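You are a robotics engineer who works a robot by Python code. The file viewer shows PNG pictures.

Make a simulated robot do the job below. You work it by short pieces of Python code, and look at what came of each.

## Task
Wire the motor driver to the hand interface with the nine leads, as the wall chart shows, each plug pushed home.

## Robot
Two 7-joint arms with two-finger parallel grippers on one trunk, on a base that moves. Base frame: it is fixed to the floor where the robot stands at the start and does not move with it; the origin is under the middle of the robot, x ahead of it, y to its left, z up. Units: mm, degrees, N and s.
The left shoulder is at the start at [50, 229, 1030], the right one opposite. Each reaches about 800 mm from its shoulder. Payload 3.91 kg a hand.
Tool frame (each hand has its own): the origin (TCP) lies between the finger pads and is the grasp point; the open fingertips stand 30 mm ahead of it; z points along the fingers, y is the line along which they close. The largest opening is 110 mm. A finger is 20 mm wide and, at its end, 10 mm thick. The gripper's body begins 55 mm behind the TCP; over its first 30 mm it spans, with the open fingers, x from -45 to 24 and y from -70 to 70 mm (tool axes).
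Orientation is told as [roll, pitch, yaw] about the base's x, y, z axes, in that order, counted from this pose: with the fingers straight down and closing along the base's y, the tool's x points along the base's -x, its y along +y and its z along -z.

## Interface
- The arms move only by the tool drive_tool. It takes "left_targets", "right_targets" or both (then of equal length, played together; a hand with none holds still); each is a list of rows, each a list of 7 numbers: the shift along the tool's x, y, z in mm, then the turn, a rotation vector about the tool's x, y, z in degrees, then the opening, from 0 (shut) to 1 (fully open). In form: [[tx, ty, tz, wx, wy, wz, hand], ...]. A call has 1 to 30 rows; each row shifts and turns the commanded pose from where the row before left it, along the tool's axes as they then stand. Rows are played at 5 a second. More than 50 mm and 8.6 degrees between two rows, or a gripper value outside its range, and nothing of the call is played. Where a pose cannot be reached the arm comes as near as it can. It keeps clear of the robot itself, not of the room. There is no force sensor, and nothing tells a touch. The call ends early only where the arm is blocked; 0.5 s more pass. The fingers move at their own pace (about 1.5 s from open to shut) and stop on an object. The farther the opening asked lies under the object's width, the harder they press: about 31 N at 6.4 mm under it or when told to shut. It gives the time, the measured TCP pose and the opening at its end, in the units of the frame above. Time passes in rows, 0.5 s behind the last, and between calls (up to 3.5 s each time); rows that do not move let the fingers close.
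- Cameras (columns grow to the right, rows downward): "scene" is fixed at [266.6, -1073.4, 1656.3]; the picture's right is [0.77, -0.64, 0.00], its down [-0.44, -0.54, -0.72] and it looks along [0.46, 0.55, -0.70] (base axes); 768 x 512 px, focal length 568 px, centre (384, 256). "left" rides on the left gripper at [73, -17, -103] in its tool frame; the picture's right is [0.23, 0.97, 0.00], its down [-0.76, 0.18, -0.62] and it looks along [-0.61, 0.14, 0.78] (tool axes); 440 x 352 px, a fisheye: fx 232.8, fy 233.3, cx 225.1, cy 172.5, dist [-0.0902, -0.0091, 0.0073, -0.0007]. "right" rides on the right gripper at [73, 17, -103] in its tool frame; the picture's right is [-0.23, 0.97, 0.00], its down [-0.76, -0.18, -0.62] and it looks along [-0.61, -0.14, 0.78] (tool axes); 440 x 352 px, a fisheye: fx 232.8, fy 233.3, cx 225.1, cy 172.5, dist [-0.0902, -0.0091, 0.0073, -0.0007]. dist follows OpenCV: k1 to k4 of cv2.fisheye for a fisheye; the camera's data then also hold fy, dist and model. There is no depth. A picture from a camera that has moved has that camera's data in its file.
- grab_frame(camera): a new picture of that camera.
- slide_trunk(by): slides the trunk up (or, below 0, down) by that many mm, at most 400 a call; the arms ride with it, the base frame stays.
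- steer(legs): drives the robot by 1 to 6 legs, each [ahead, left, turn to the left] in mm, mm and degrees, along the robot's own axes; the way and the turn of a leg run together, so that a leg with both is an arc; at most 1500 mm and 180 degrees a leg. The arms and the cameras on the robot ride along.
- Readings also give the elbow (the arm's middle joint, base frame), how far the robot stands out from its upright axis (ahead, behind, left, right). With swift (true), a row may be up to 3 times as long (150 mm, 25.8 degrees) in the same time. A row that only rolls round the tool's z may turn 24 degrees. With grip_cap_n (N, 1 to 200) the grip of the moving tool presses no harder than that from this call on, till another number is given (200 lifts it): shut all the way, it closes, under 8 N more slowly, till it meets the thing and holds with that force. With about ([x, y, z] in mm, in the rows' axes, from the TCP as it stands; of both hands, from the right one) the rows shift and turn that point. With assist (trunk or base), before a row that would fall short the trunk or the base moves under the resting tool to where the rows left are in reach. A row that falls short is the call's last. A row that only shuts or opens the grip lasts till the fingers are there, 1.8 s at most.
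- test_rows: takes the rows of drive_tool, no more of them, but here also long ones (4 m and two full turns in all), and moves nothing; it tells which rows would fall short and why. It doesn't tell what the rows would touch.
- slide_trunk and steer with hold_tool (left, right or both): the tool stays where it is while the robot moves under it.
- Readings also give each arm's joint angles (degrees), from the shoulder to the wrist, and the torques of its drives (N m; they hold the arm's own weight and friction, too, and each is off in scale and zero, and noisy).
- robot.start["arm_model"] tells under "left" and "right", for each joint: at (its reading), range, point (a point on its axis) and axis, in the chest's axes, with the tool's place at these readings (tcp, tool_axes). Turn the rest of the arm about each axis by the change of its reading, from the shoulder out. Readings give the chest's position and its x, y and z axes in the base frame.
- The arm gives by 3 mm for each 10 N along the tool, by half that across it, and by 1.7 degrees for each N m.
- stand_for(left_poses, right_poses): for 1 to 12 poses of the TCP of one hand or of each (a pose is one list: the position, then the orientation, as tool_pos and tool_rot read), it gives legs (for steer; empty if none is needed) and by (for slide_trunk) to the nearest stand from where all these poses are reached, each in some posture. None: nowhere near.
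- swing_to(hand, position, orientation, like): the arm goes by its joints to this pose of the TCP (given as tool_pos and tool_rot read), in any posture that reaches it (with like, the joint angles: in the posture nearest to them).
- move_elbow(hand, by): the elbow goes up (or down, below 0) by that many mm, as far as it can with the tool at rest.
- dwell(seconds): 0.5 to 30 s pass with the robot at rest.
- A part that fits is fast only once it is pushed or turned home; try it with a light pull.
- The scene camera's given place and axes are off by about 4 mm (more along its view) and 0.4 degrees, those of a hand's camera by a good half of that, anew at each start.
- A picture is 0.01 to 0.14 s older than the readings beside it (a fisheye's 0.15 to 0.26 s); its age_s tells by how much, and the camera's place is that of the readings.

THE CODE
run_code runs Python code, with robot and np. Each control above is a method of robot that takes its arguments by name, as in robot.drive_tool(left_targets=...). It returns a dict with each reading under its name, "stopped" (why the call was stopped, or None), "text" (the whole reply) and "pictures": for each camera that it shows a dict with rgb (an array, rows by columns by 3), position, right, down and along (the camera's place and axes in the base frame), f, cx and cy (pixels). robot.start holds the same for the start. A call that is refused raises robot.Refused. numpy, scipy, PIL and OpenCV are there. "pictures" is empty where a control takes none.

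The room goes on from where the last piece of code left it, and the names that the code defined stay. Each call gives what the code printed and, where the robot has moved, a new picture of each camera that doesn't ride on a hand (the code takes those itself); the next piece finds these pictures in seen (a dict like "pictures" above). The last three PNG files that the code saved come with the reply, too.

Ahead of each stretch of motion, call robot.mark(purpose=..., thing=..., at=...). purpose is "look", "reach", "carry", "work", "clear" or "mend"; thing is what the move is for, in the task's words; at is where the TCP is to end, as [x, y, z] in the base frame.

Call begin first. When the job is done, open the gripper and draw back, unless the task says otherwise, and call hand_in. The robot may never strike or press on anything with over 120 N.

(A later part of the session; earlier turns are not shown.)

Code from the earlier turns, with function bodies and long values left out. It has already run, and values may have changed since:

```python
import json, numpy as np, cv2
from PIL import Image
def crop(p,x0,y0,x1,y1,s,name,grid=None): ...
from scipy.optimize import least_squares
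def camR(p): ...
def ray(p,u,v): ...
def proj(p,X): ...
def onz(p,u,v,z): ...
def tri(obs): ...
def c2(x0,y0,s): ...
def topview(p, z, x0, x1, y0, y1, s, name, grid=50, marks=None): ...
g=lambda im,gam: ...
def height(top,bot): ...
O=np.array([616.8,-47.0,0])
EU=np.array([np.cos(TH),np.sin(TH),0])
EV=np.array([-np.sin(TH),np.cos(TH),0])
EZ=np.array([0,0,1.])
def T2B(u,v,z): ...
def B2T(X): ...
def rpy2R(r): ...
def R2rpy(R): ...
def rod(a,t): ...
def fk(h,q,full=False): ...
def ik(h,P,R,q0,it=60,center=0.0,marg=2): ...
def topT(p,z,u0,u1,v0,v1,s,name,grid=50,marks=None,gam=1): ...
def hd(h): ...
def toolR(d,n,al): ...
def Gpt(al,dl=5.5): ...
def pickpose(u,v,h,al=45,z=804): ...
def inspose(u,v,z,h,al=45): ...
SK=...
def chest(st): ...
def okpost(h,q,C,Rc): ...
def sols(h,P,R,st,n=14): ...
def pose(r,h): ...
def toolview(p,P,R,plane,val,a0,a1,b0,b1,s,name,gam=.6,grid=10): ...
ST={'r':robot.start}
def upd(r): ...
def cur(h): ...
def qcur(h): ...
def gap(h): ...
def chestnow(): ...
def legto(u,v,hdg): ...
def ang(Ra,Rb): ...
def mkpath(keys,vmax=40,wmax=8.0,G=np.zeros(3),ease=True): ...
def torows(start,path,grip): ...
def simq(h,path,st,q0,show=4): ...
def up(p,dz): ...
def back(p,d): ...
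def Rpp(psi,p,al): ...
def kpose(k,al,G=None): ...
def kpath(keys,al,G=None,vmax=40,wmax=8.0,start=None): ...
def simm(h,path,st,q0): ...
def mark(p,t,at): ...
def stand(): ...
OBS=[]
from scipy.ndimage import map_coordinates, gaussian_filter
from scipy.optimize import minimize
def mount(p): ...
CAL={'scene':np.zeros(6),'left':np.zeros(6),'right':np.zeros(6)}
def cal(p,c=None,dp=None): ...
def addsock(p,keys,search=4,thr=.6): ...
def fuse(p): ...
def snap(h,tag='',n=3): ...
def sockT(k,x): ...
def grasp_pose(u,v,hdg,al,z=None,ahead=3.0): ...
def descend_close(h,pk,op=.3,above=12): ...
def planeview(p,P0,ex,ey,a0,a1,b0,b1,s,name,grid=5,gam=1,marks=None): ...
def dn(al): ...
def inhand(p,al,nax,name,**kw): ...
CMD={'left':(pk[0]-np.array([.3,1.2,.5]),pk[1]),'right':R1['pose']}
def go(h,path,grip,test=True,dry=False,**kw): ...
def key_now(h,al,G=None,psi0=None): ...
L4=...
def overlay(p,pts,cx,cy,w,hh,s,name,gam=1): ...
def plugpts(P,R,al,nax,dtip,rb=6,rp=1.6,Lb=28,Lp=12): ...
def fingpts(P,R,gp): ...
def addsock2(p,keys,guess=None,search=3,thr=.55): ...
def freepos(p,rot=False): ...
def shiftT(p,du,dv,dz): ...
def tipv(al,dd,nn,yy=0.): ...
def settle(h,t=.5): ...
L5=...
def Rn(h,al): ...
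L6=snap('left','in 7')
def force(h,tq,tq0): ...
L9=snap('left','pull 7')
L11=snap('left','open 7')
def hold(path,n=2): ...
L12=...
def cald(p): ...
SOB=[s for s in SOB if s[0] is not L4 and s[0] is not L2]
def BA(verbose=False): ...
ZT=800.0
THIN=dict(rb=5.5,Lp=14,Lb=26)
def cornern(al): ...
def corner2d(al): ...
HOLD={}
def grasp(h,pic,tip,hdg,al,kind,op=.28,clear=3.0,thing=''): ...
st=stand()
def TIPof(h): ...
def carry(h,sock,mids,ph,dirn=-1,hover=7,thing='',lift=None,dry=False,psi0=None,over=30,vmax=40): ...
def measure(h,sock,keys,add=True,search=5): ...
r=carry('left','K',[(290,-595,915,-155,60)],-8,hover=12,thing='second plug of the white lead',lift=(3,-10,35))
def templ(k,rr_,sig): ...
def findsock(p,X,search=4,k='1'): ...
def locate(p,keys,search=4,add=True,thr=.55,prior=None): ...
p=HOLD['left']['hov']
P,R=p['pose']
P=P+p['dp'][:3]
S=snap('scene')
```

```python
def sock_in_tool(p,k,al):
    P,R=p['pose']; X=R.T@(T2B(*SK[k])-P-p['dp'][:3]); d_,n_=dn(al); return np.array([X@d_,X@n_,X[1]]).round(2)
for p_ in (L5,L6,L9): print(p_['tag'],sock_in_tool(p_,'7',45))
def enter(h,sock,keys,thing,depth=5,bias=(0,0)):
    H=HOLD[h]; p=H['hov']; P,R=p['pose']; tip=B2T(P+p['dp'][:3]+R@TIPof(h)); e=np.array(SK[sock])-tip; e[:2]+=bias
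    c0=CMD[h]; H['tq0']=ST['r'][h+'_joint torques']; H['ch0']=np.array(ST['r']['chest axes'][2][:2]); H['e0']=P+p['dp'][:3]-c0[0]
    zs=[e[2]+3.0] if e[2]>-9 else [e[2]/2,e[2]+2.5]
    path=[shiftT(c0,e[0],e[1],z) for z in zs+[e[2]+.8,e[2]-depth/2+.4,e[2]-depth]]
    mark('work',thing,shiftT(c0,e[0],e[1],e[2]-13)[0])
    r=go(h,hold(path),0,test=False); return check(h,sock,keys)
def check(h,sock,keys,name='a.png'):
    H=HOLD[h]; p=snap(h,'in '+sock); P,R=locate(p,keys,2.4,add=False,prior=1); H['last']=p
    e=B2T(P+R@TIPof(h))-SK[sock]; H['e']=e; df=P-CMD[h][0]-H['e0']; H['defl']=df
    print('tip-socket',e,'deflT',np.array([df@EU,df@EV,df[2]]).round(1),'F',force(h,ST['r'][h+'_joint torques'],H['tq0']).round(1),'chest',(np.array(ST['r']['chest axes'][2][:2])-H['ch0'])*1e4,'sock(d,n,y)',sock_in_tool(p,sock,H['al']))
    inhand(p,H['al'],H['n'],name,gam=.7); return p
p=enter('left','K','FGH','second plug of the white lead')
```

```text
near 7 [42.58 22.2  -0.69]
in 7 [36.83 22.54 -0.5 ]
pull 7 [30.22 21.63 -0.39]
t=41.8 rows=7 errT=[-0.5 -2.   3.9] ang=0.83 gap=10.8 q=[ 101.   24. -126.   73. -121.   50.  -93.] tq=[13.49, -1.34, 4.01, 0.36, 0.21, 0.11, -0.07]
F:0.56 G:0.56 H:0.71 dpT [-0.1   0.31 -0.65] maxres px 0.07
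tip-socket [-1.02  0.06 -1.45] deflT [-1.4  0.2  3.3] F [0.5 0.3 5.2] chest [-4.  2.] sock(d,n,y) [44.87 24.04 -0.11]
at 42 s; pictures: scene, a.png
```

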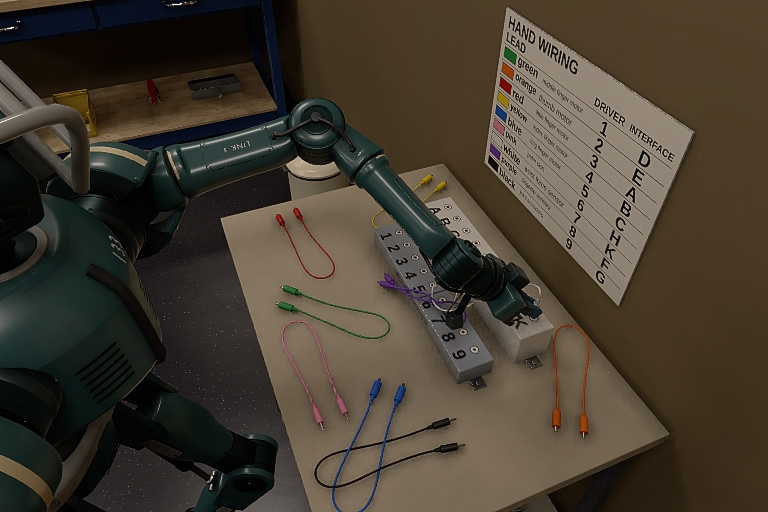

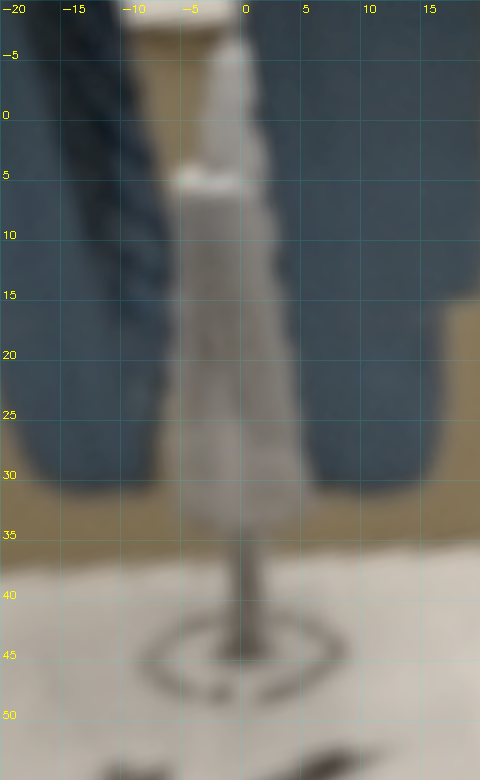

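```python
c0=CMD['left']; nv=Rn('left',45)
path=[(c0[0]+nv*1.0,c0[1]),(c0[0]+nv*1.8-EZ*.5,c0[1]),(c0[0]+nv*1.8-EZ*2,c0[1])]
r=go('left',hold(path),0,test=False); p=check('left','K','FGH')
```

```text
t=42.9 rows=5 errT=[-1.1 -0.7  1.7] ang=0.59 gap=10.8 q=[ 101.   24. -126.   72. -121.   49.  -93.] tq=[13.59, -1.59, 4.3, 0.17, 0.19, 0.0, -0.09]
F:0.48 G:0.56 H:0.68 dpT [-0.75  0.55  0.33] maxres px 0.07
tip-socket [-0.5   0.29 -4.44] deflT [-2.5  0.6  2.4] F [-0.3  0.6  5.2] chest [-4.  2.] sock(d,n,y) [41.87 23.58 -0.39]
at 43 s; pictures: scene, a.png
```

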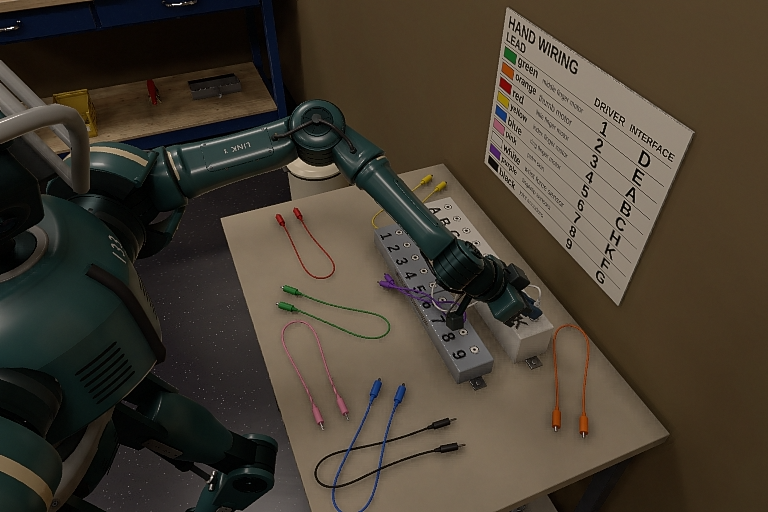

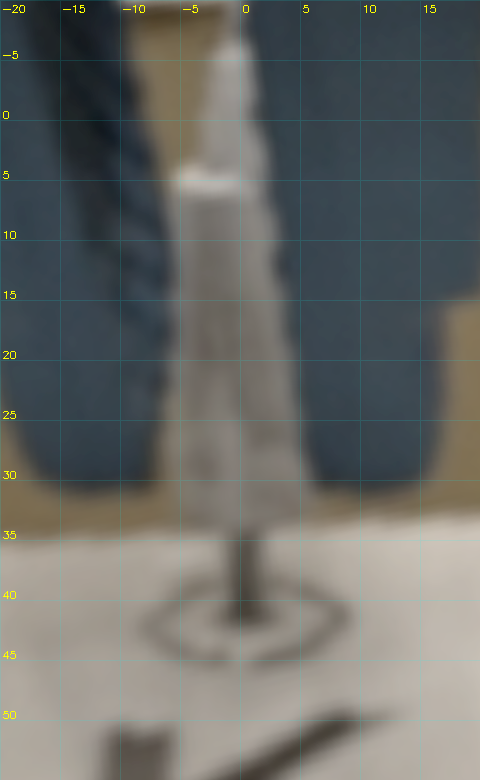

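```python
def press(h,sock,keys,thing,depth=13.6,defl=11):
    H=HOLD[h]; c0=CMD[h]; dz=(depth+H['e'][2])+defl-H['defl'][2]; lat=H['defl']*[1,1,0]*.4
    mark('work',thing,c0[0]-EZ*(depth+H['e'][2]-H['defl'][2]))
    k=int(np.ceil(dz/5)); path=[(c0[0]+lat*min(1,(i+1)/2)-EZ*dz*(i+1)/k,c0[1]) for i in range(k)]
    r=go(h,hold(path),0,test=False); return check(h,sock,keys)
def pull(h,sock,keys,pl=2.0):
    H=HOLD[h]; c0=CMD[h]; dz=H['defl'][2]+pl; z0=H['e'][2]
    path=[(c0[0]+EZ*dz*f,c0[1]) for f in (.5,.85,1)]
    r=go(h,hold(path,1),0,test=False); p=check(h,sock,keys,'b.png'); print('moved out by',(H['e'][2]-z0).round(2)); return p
p=press('left','K','FGH','second plug of the white lead')
if HOLD['left']['e'][2]<-13: p=pull('left','K','FGH')
```

```text
t=44.2 rows=6 errT=[ 0.1 -1.3 10.3] ang=1.43 gap=10.8 q=[  99.   24. -124.   72. -125.   50.  -92.] tq=[6.19, -2.44, 1.53, 2.07, 1.24, -0.35, -0.17]
F:0.45 G:0.22 H:0.55 dpT [0. 0. 0.] maxres px None
tip-socket [  0.87  -0.4  -13.87] deflT [-0.8 -0.3 10.4] F [-3.2  1.7 17.1] chest [-15.   9.] sock(d,n,y) [32.41 22.44  0.15]
t=45.1 rows=4 errT=[ 1.  -0.6 -2.1] ang=0.59 gap=10.8 q=[  99.   25. -123.   72. -123.   50.  -94.] tq=[16.38, -3.36, 6.36, -0.15, 0.07, -0.11, -0.12]
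F:0.37 G:0.31 H:0.58 dpT [-0.17  0.31 -0.25] maxres px 0.01
tip-socket [  0.05   0.37 -14.16] deflT [-0.8  0.4 -1.8] F [ 2.6  2.2 -0.3] chest [ 6. -3.] sock(d,n,y) [32.14 23.1  -0.49]
moved out by -0.29
at 45 s; pictures: scene, a.png, b.png
```

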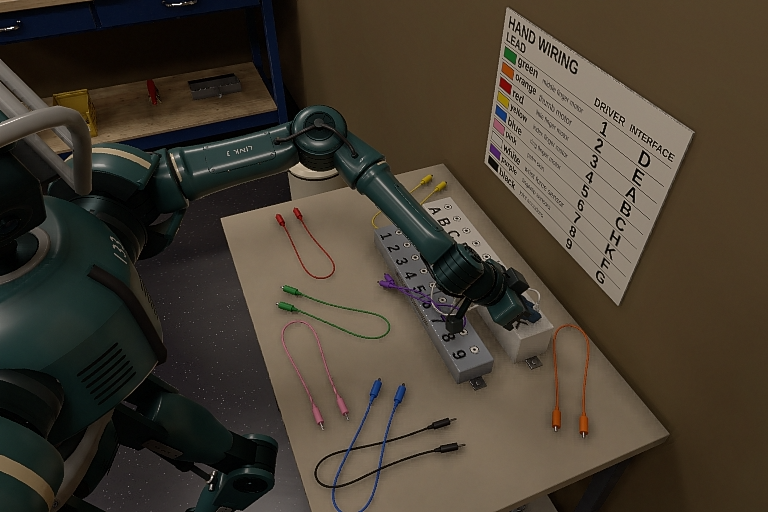

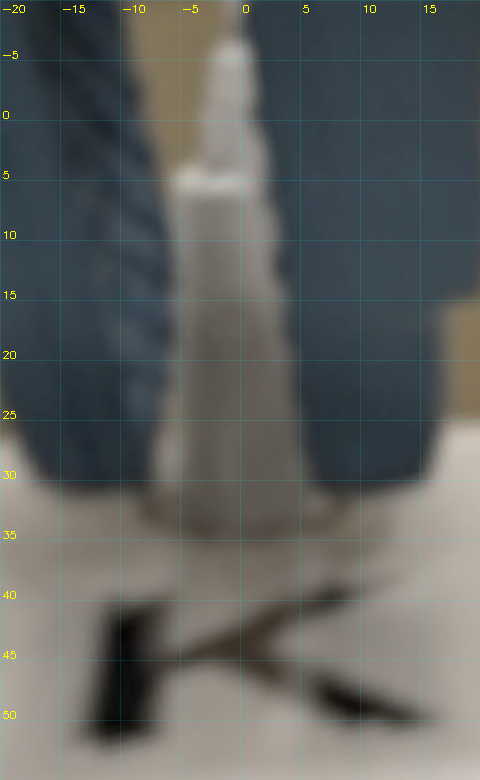

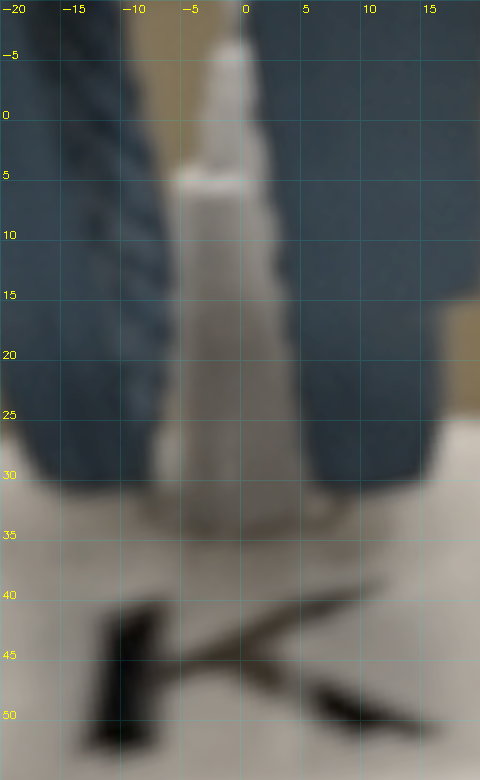

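```python
pK=HOLD['left']['last']
ims=[inhand(q_,45,22.8,None,gam=.6)[360:660] for q_ in (L4,L9,L11)]; ims2=[inhand(q_,45,22.8,None,gam=.6)[360:660] for q_ in (HOLD['left']['hov'],pK,pK)]
Image.fromarray(np.vstack([np.hstack(ims),np.hstack(ims2)])).save('a.png')
print(sock_in_tool(L9,'7',45),sock_in_tool(L11,'7',45),sock_in_tool(pK,'K',45))
S=snap('scene'); topT(cal(S),806,0,420,-640,-20,2.2,'b.png',gam=.7)
```

```text
[30.22 21.63 -0.39] [28.74 19.91 -0.48] [32.14 23.1  -0.49]
at 45 s; pictures: a.png, b.png
```

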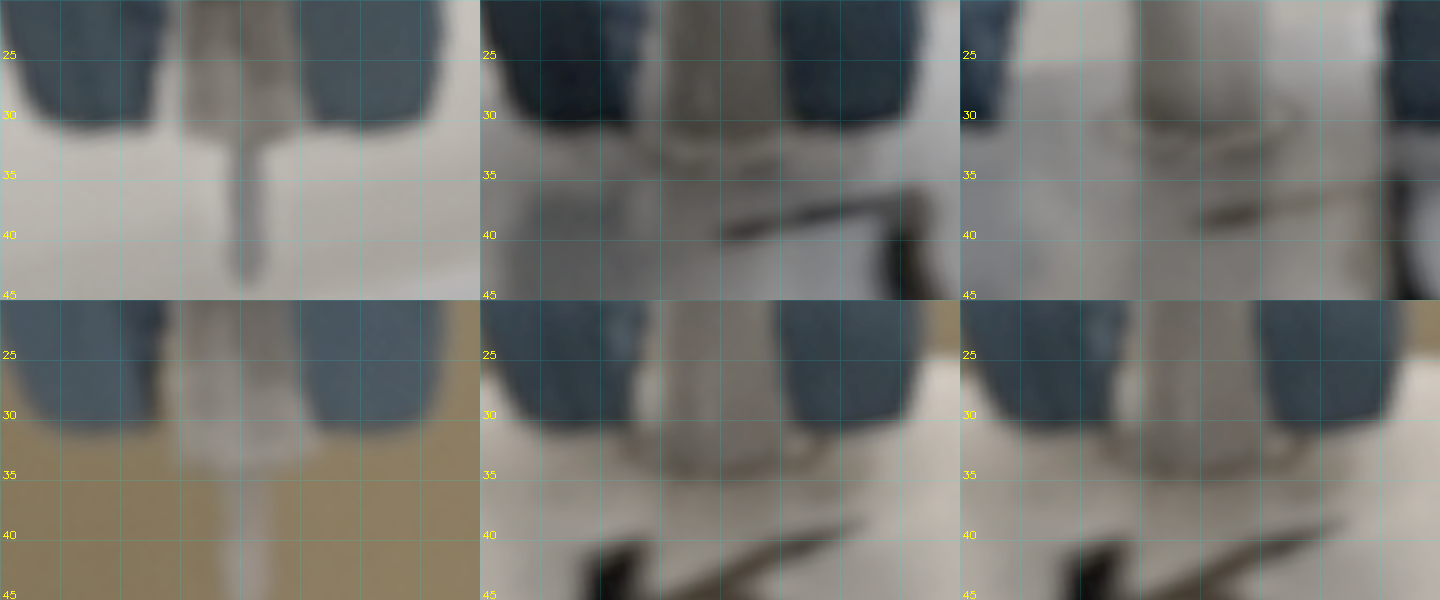

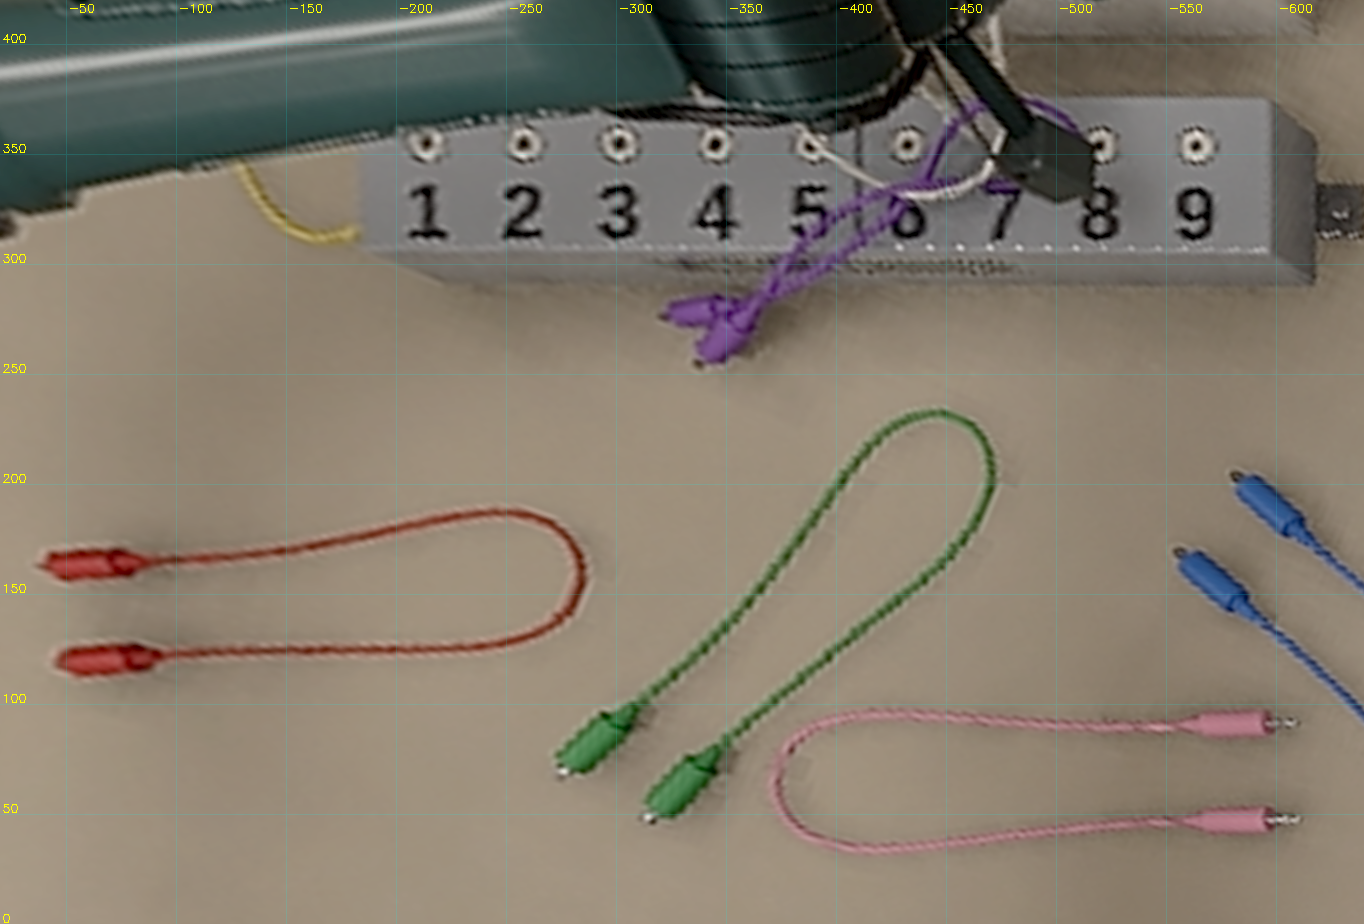

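```python
def release(h,keys,op=.26,op2=None,thing='',psi0=None,bk=25,upz=35,dry=False,al2=None):
    H=HOLD[h]; al=H['al']; k0=key_now(h,al,psi0=psi0); b=hd(k0[3]); b=np.array([b@EU,b@EV])
    ks=[k0,(k0[0]+bk*b[0],k0[1]+bk*b[1],k0[2]+upz,k0[3],90)]+list(keys)
    path=kpath(ks,al)
    if dry: print(np.round(k0),simm(h,path,stand(),qcur(h))); return go(h,path,op,dry=True)
    mark('clear',thing,path[-1][0])
    op2=op if op2 is None else op2
    return go(h,hold([CMD[h]]*2+path),[op]*5+[op2]*(len(path)-1))
ks=[(300,-560,975,-180,75),(190,-520,930,-150,35)]
release('left',ks,psi0=-188,dry=True)
r=release('left',ks,psi0=-188,thing='second plug of the white lead')
L13=snap('left'); S=snap('scene',n=6); crop(L13,0,0,440,230,3,'a.png',20); crop(S,360,230,560,360,7,'b.png',20)
```

```text
[ 453. -583.  894. -188.   90.] {'m': 27, 'e': np.float64(0.0), 'ok': True, 'jump': 9, 'q': array([ 99.,  46., -98., 102., -75.,  84., -70.])}
test ok 12
t=48.9 rows=16 errT=[-1.3 -1.4 -0.8] ang=0.28 gap=28.7 q=[ 106.   44. -108.  102.  -71.   77.  -71.] tq=[12.44, -1.92, 6.42, 0.38, 0.28, 0.02, -0.12]
at 49 s; pictures: scene, a.png, b.png
```

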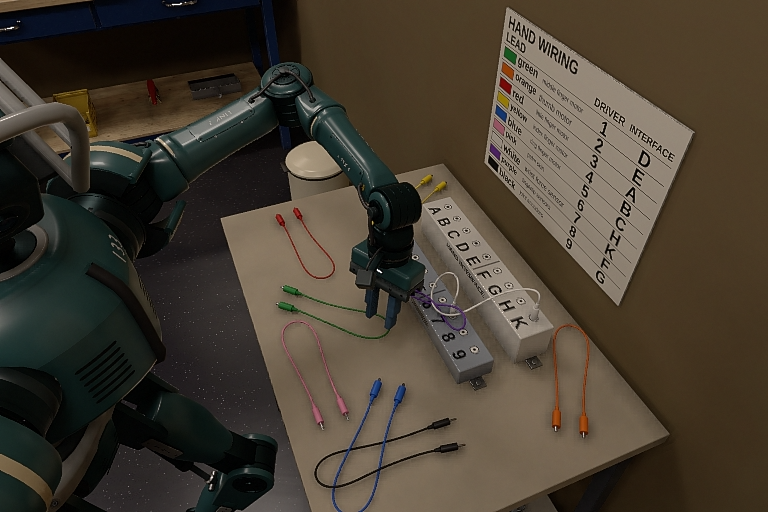

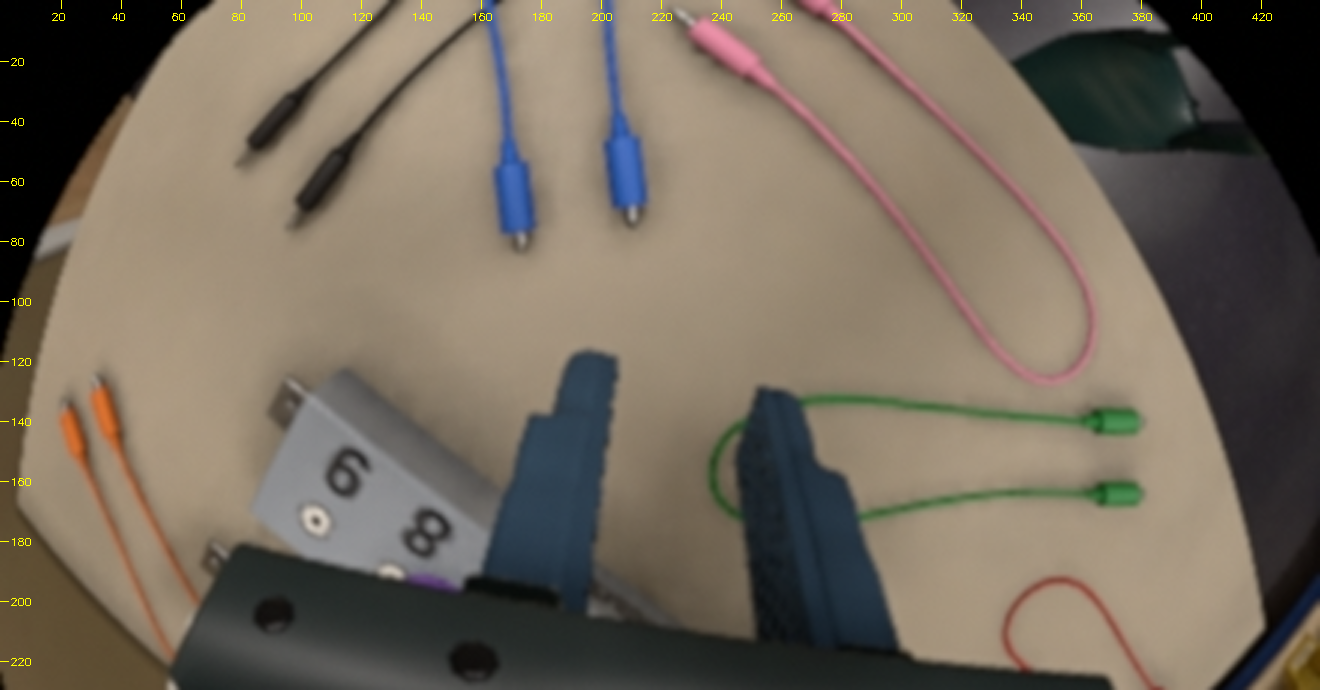

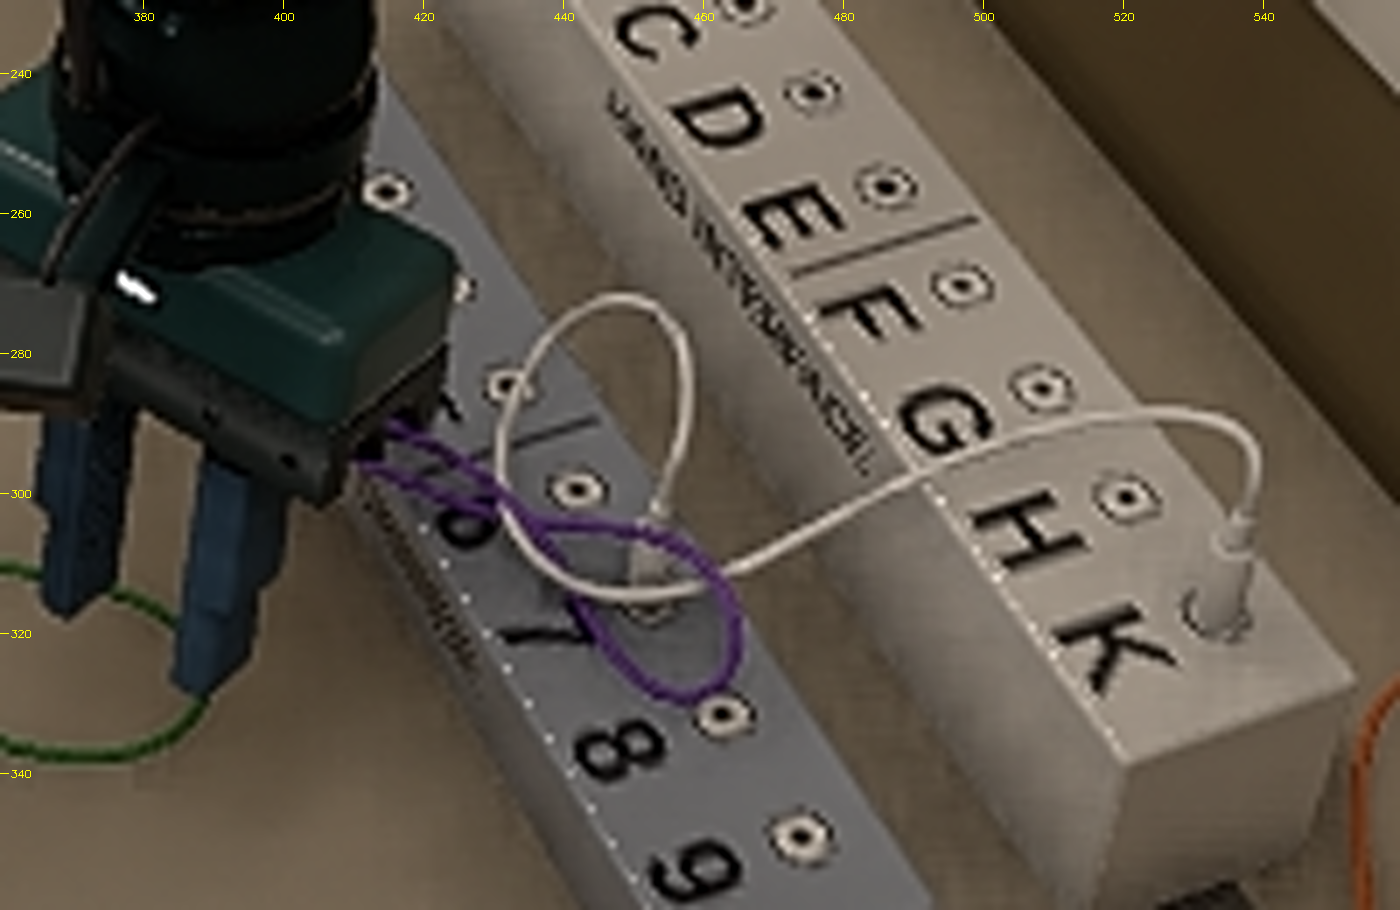

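```python
Sp=[p_ for p_ in OBS if p_['cam']=='scene'][-2]
crop(g(Sp['rgb'],.7),370,265,420,305,22,'b.png',5)
k0=key_now('left',45,psi0=-150)
ks=[k0,(235,-400,935,-200,28),(255,-350,885,-228,22)]
path=kpath(ks,45); print(simm('left',path,stand(),qcur('left')))
mark('reach','plug of the purple lead',T2B(265,-345,835))
r=go('left',hold(path),.26)
if r:
    L14=snap('left','pre purple'); S14=snap('scene',n=8); crop(g(L14['rgb'],.8),100,30,360,230,5,'a.png',20); crop(g(S14['rgb'],.7),370,265,420,305,22,'c.png',5)
```

```text
{'m': 3, 'e': np.float64(0.0), 'ok': True, 'jump': 11, 'q': array([  96.,   54., -106.,   89.,  -82.,  102., -169.])}
t=52.0 rows=13 errT=[ 0.4 -0.3  0.4] ang=0.21 gap=28.7 q=[ 101.   53. -113.   88.  -79.   99. -170.] tq=[11.45, -2.22, 5.91, 0.77, 0.24, 0.43, -0.11]
at 52 s; pictures: scene, b.png, a.png, c.png
```

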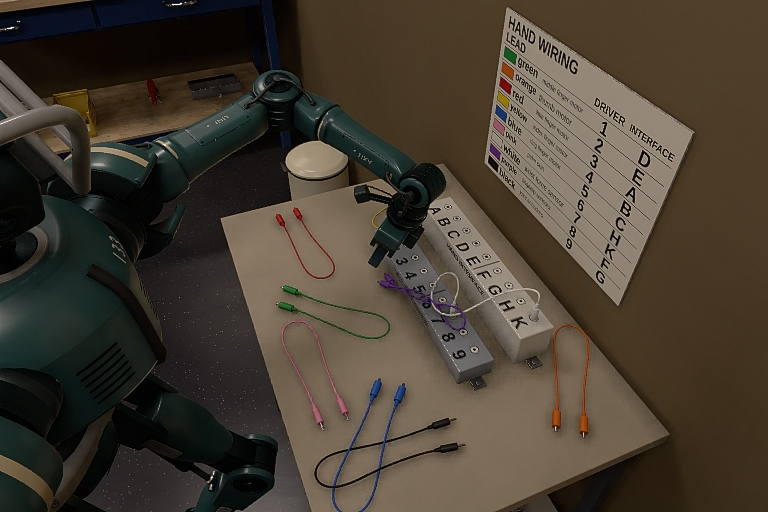

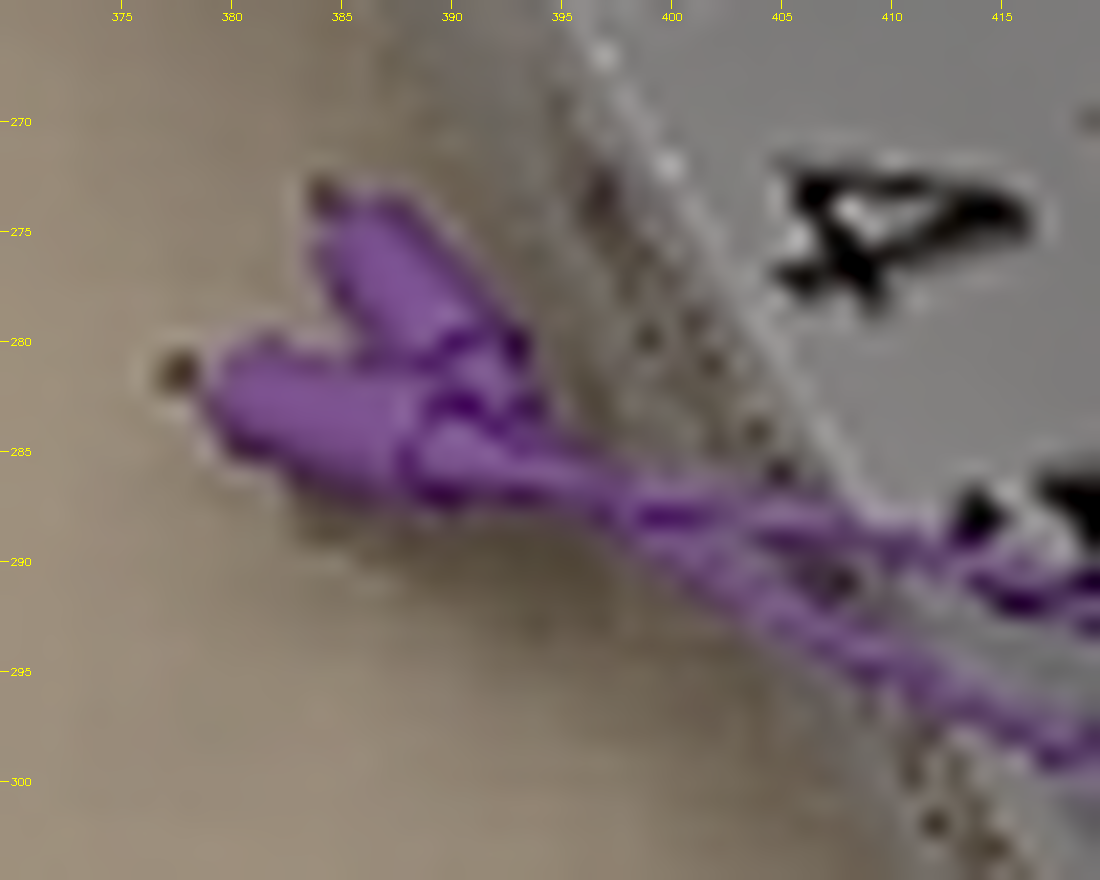

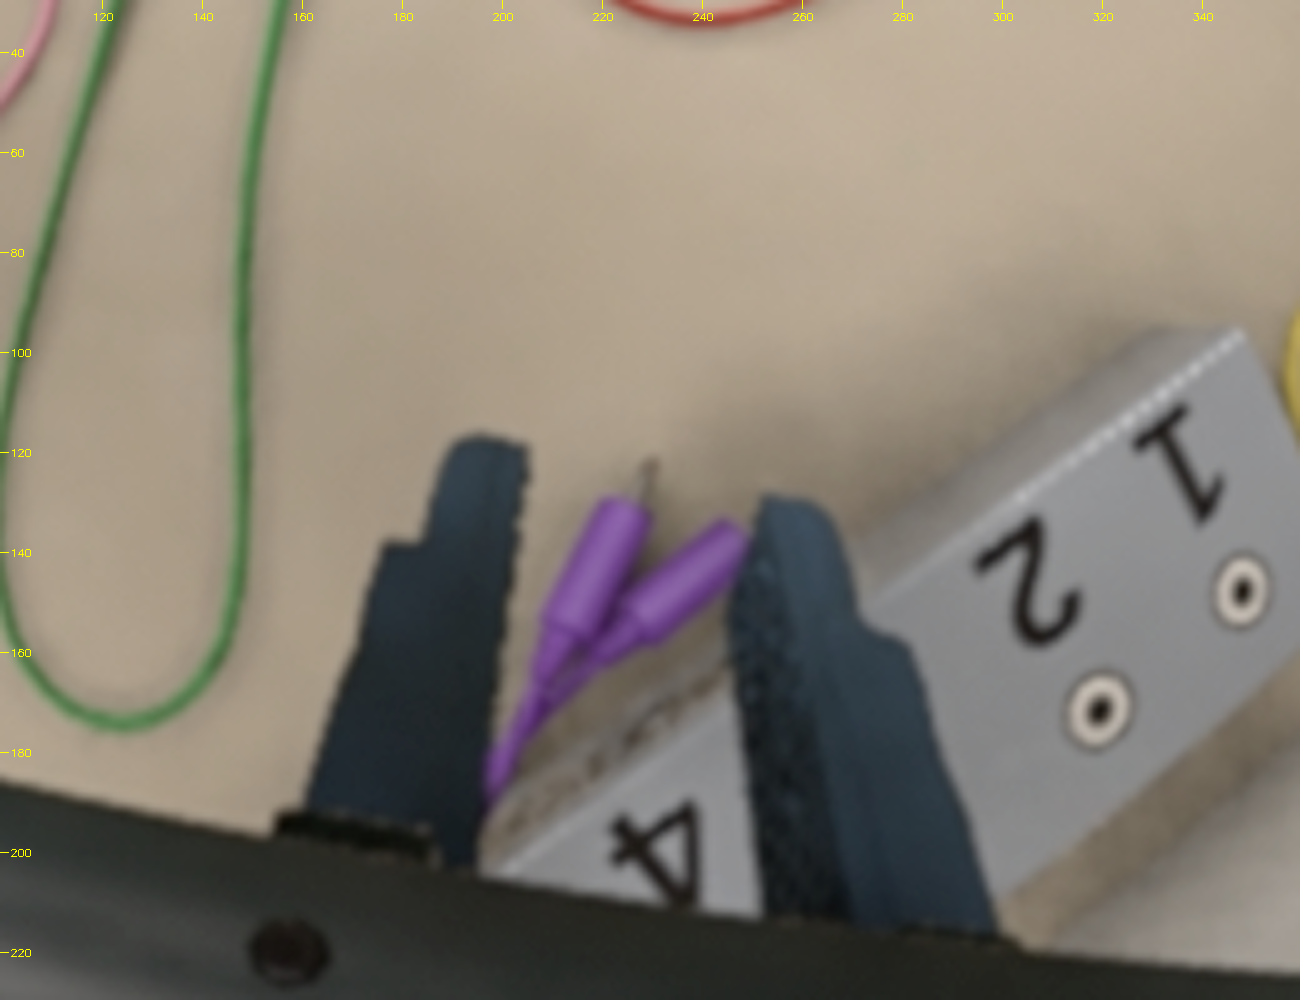

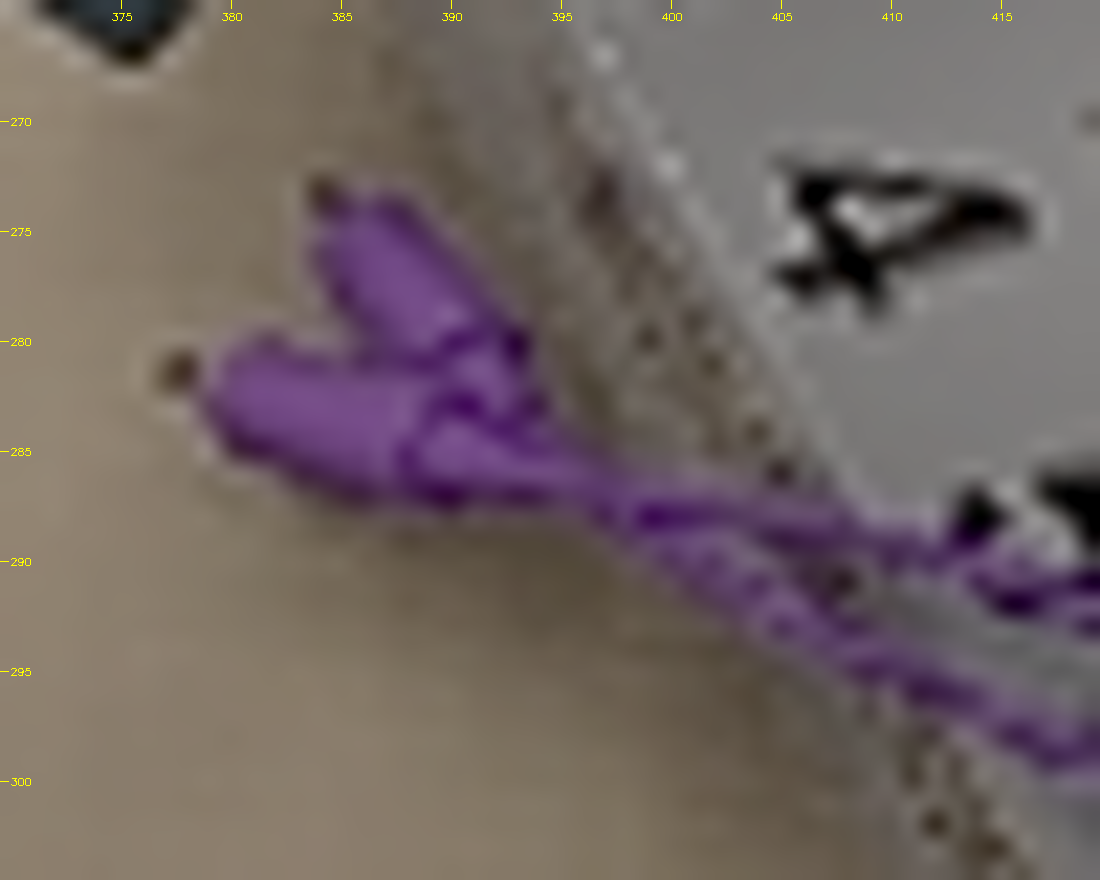

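```python
locate(L14,'12',3,add=True)
a_=c2(100,30,5); b_=c2(370,265,22)
def tri2(p,q,u1,u2): X,e=tri([(cald(p),*u1),(cal(q),*u2)]); return B2T(X),e
tB=tri2(L14,S14,a_(651,462),b_(176,370)); rB=tri2(L14,S14,a_(566,626),b_(452,455))
rA=tri2(L14,S14,a_(643,622),b_(480,372)); fA=tri2(L14,S14,a_(735,537),b_(365,245))
for n_,v in (('tB',tB),('rB',rB),('rA',rA),('fA',fA)): print(n_,v)
def axis(t,r_):
    D=t-r_; return np.linalg.norm(D).round(1),np.degrees(np.arctan2(D[1],D[0])).round(1),np.degrees(np.arcsin(-D[2]/np.linalg.norm(D))).round(1)
print(axis(tB[0],rB[0]),axis(fA[0],rA[0]))
def plug3(tipT,hdg,pit,kind,rp=1.7):
    R=Rpp(hdg,pit,45); P=T2B(*tipT)-R@tipv(45,45,22.8); return plugpts(P,R,45,22.8,45,rb=kind['rb'],rp=rp,Lb=kind['Lb'],Lp=kind['Lp'])
def ov2(tipT,hdg,pit,kind,ph,sn,name='a.png'):
    pts=[(plug3(tipT,hdg,pit,kind),(0,255,0))]; C=T2B(*tipT)-Rpp(hdg,pit,45)@dn(45)[0]*25
    q=dict(cald(ph)); q['cam']='none'; CAL['none']=np.zeros(6)
    c1=proj(q,C); c2_=proj(cal(sn),C)
    Image.fromarray(np.hstack([overlay(q,pts,*c1,84,84,9,None,.8),overlay(sn,pts,*c2_,36,36,21,None,.7)])).save(name)
ov2(tB[0],*axis(tB[0],rB[0])[1:],THIN,L14,S14)
```

```text
1:0.94 2:0.94 dpT [ 0.84 -0.48  0.12] maxres px 0.05
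tB (array([ 255.15, -333.55,  802.43]), [array([0.2, 0.6]), array([-0.3,  0.1])])
rB (array([ 269.37, -365.83,  816.64]), [array([0.4, 0.8]), array([-0.4,  0.1])])
rA (array([ 278.  , -353.62,  812.48]), [array([0.1, 0.2]), array([-0.1,  0. ])])
fA (array([ 276.64, -328.81,  806.14]), [array([0.1, 0.3]), array([-0.1,  0. ])])
(np.float64(38.0), np.float64(113.8), np.float64(21.9)) (np.float64(25.6), np.float64(93.1), np.float64(14.3))
at 52 s; pictures: a.png
```

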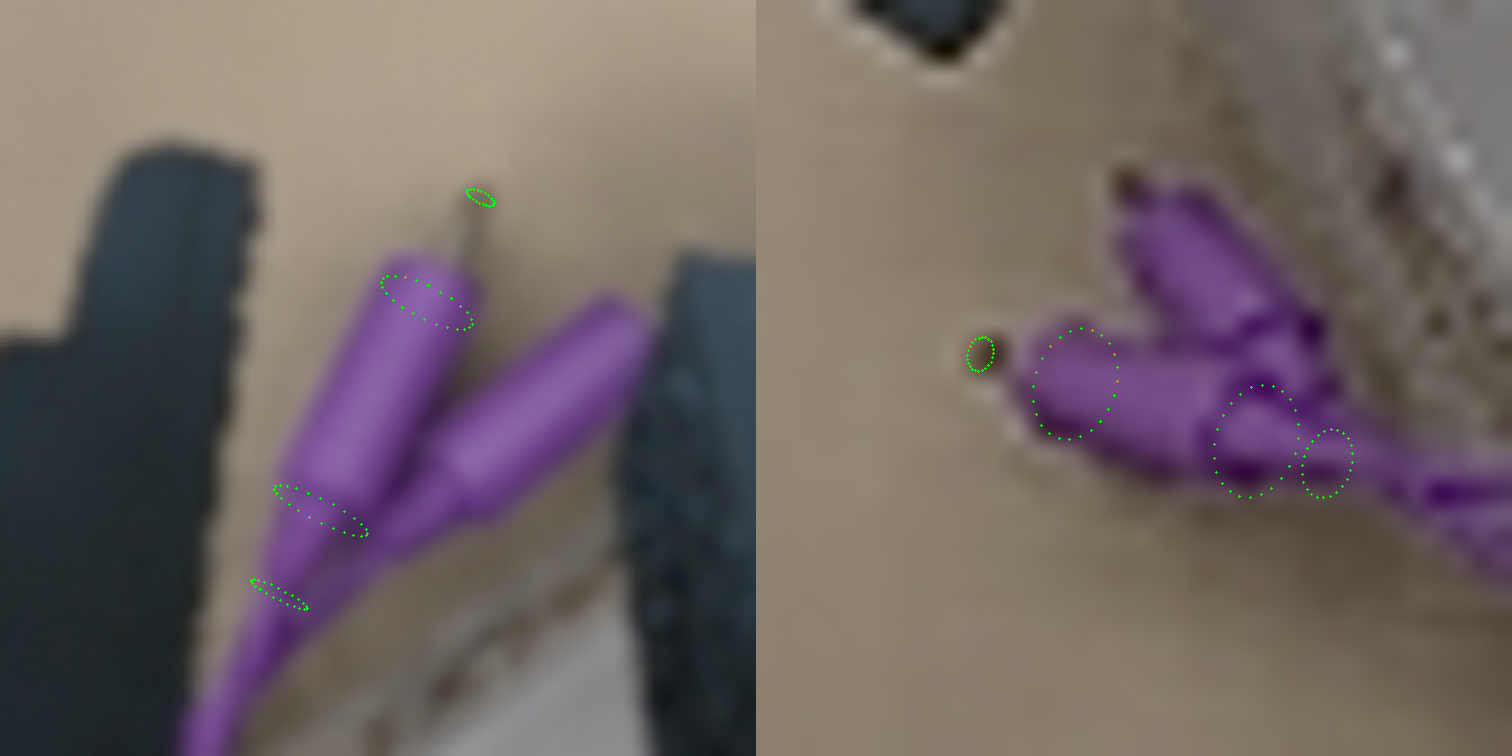

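```python
al=45; gp=28.7; C1=np.array([-10,gp/2,30]); Rg=Rpp(-229,21,al)
off=L14['pose'][0]+L14['dp'][:3]-CMD['left'][0]; print(off,B2T(O+Rg[:,1]))
def atC(u,v,z): return (T2B(u,v,z)-Rg@C1-off,Rg)
lat=np.array([np.cos(np.radians(221)),np.sin(np.radians(221))]); bk=np.array([np.cos(np.radians(-49)),np.sin(np.radians(-49))]); e0=np.array([262.3,-336.0])
p1=mkpath([CMD['left'],atC(*e0,835),atC(*e0,803)],vmax=20)
p2=mkpath([atC(*e0,803),atC(*(e0+lat*7+bk*3),803),atC(*(e0+lat*14+bk*14),804.5)],vmax=6)
mark('reach','plug of the purple lead',p2[-1][0])
r=go('left',hold(p1+p2),.26)
if r:
    L15=snap('left','at purple'); S15=snap('scene',n=8); crop(g(L15['rgb'],.8),170,80,290,220,8,'a.png',10); crop(g(S15['rgb'],.7),360,260,420,305,18,'c.png',5); print(r['chest axes'][2])
```

```text
[ 0.44 -0.87  0.55] [0.75 0.66 0.  ]
t=54.4 rows=12 errT=[-0.2 -1.   1.1] ang=0.47 gap=28.8 q=[  91.   49. -114.   85.  -82.   91. -169.] tq=[12.36, -1.57, 5.4, 1.15, 0.22, 0.42, -0.13]
[0.0, 0.0, 1.0]
at 55 s; pictures: scene, a.png, c.png
```

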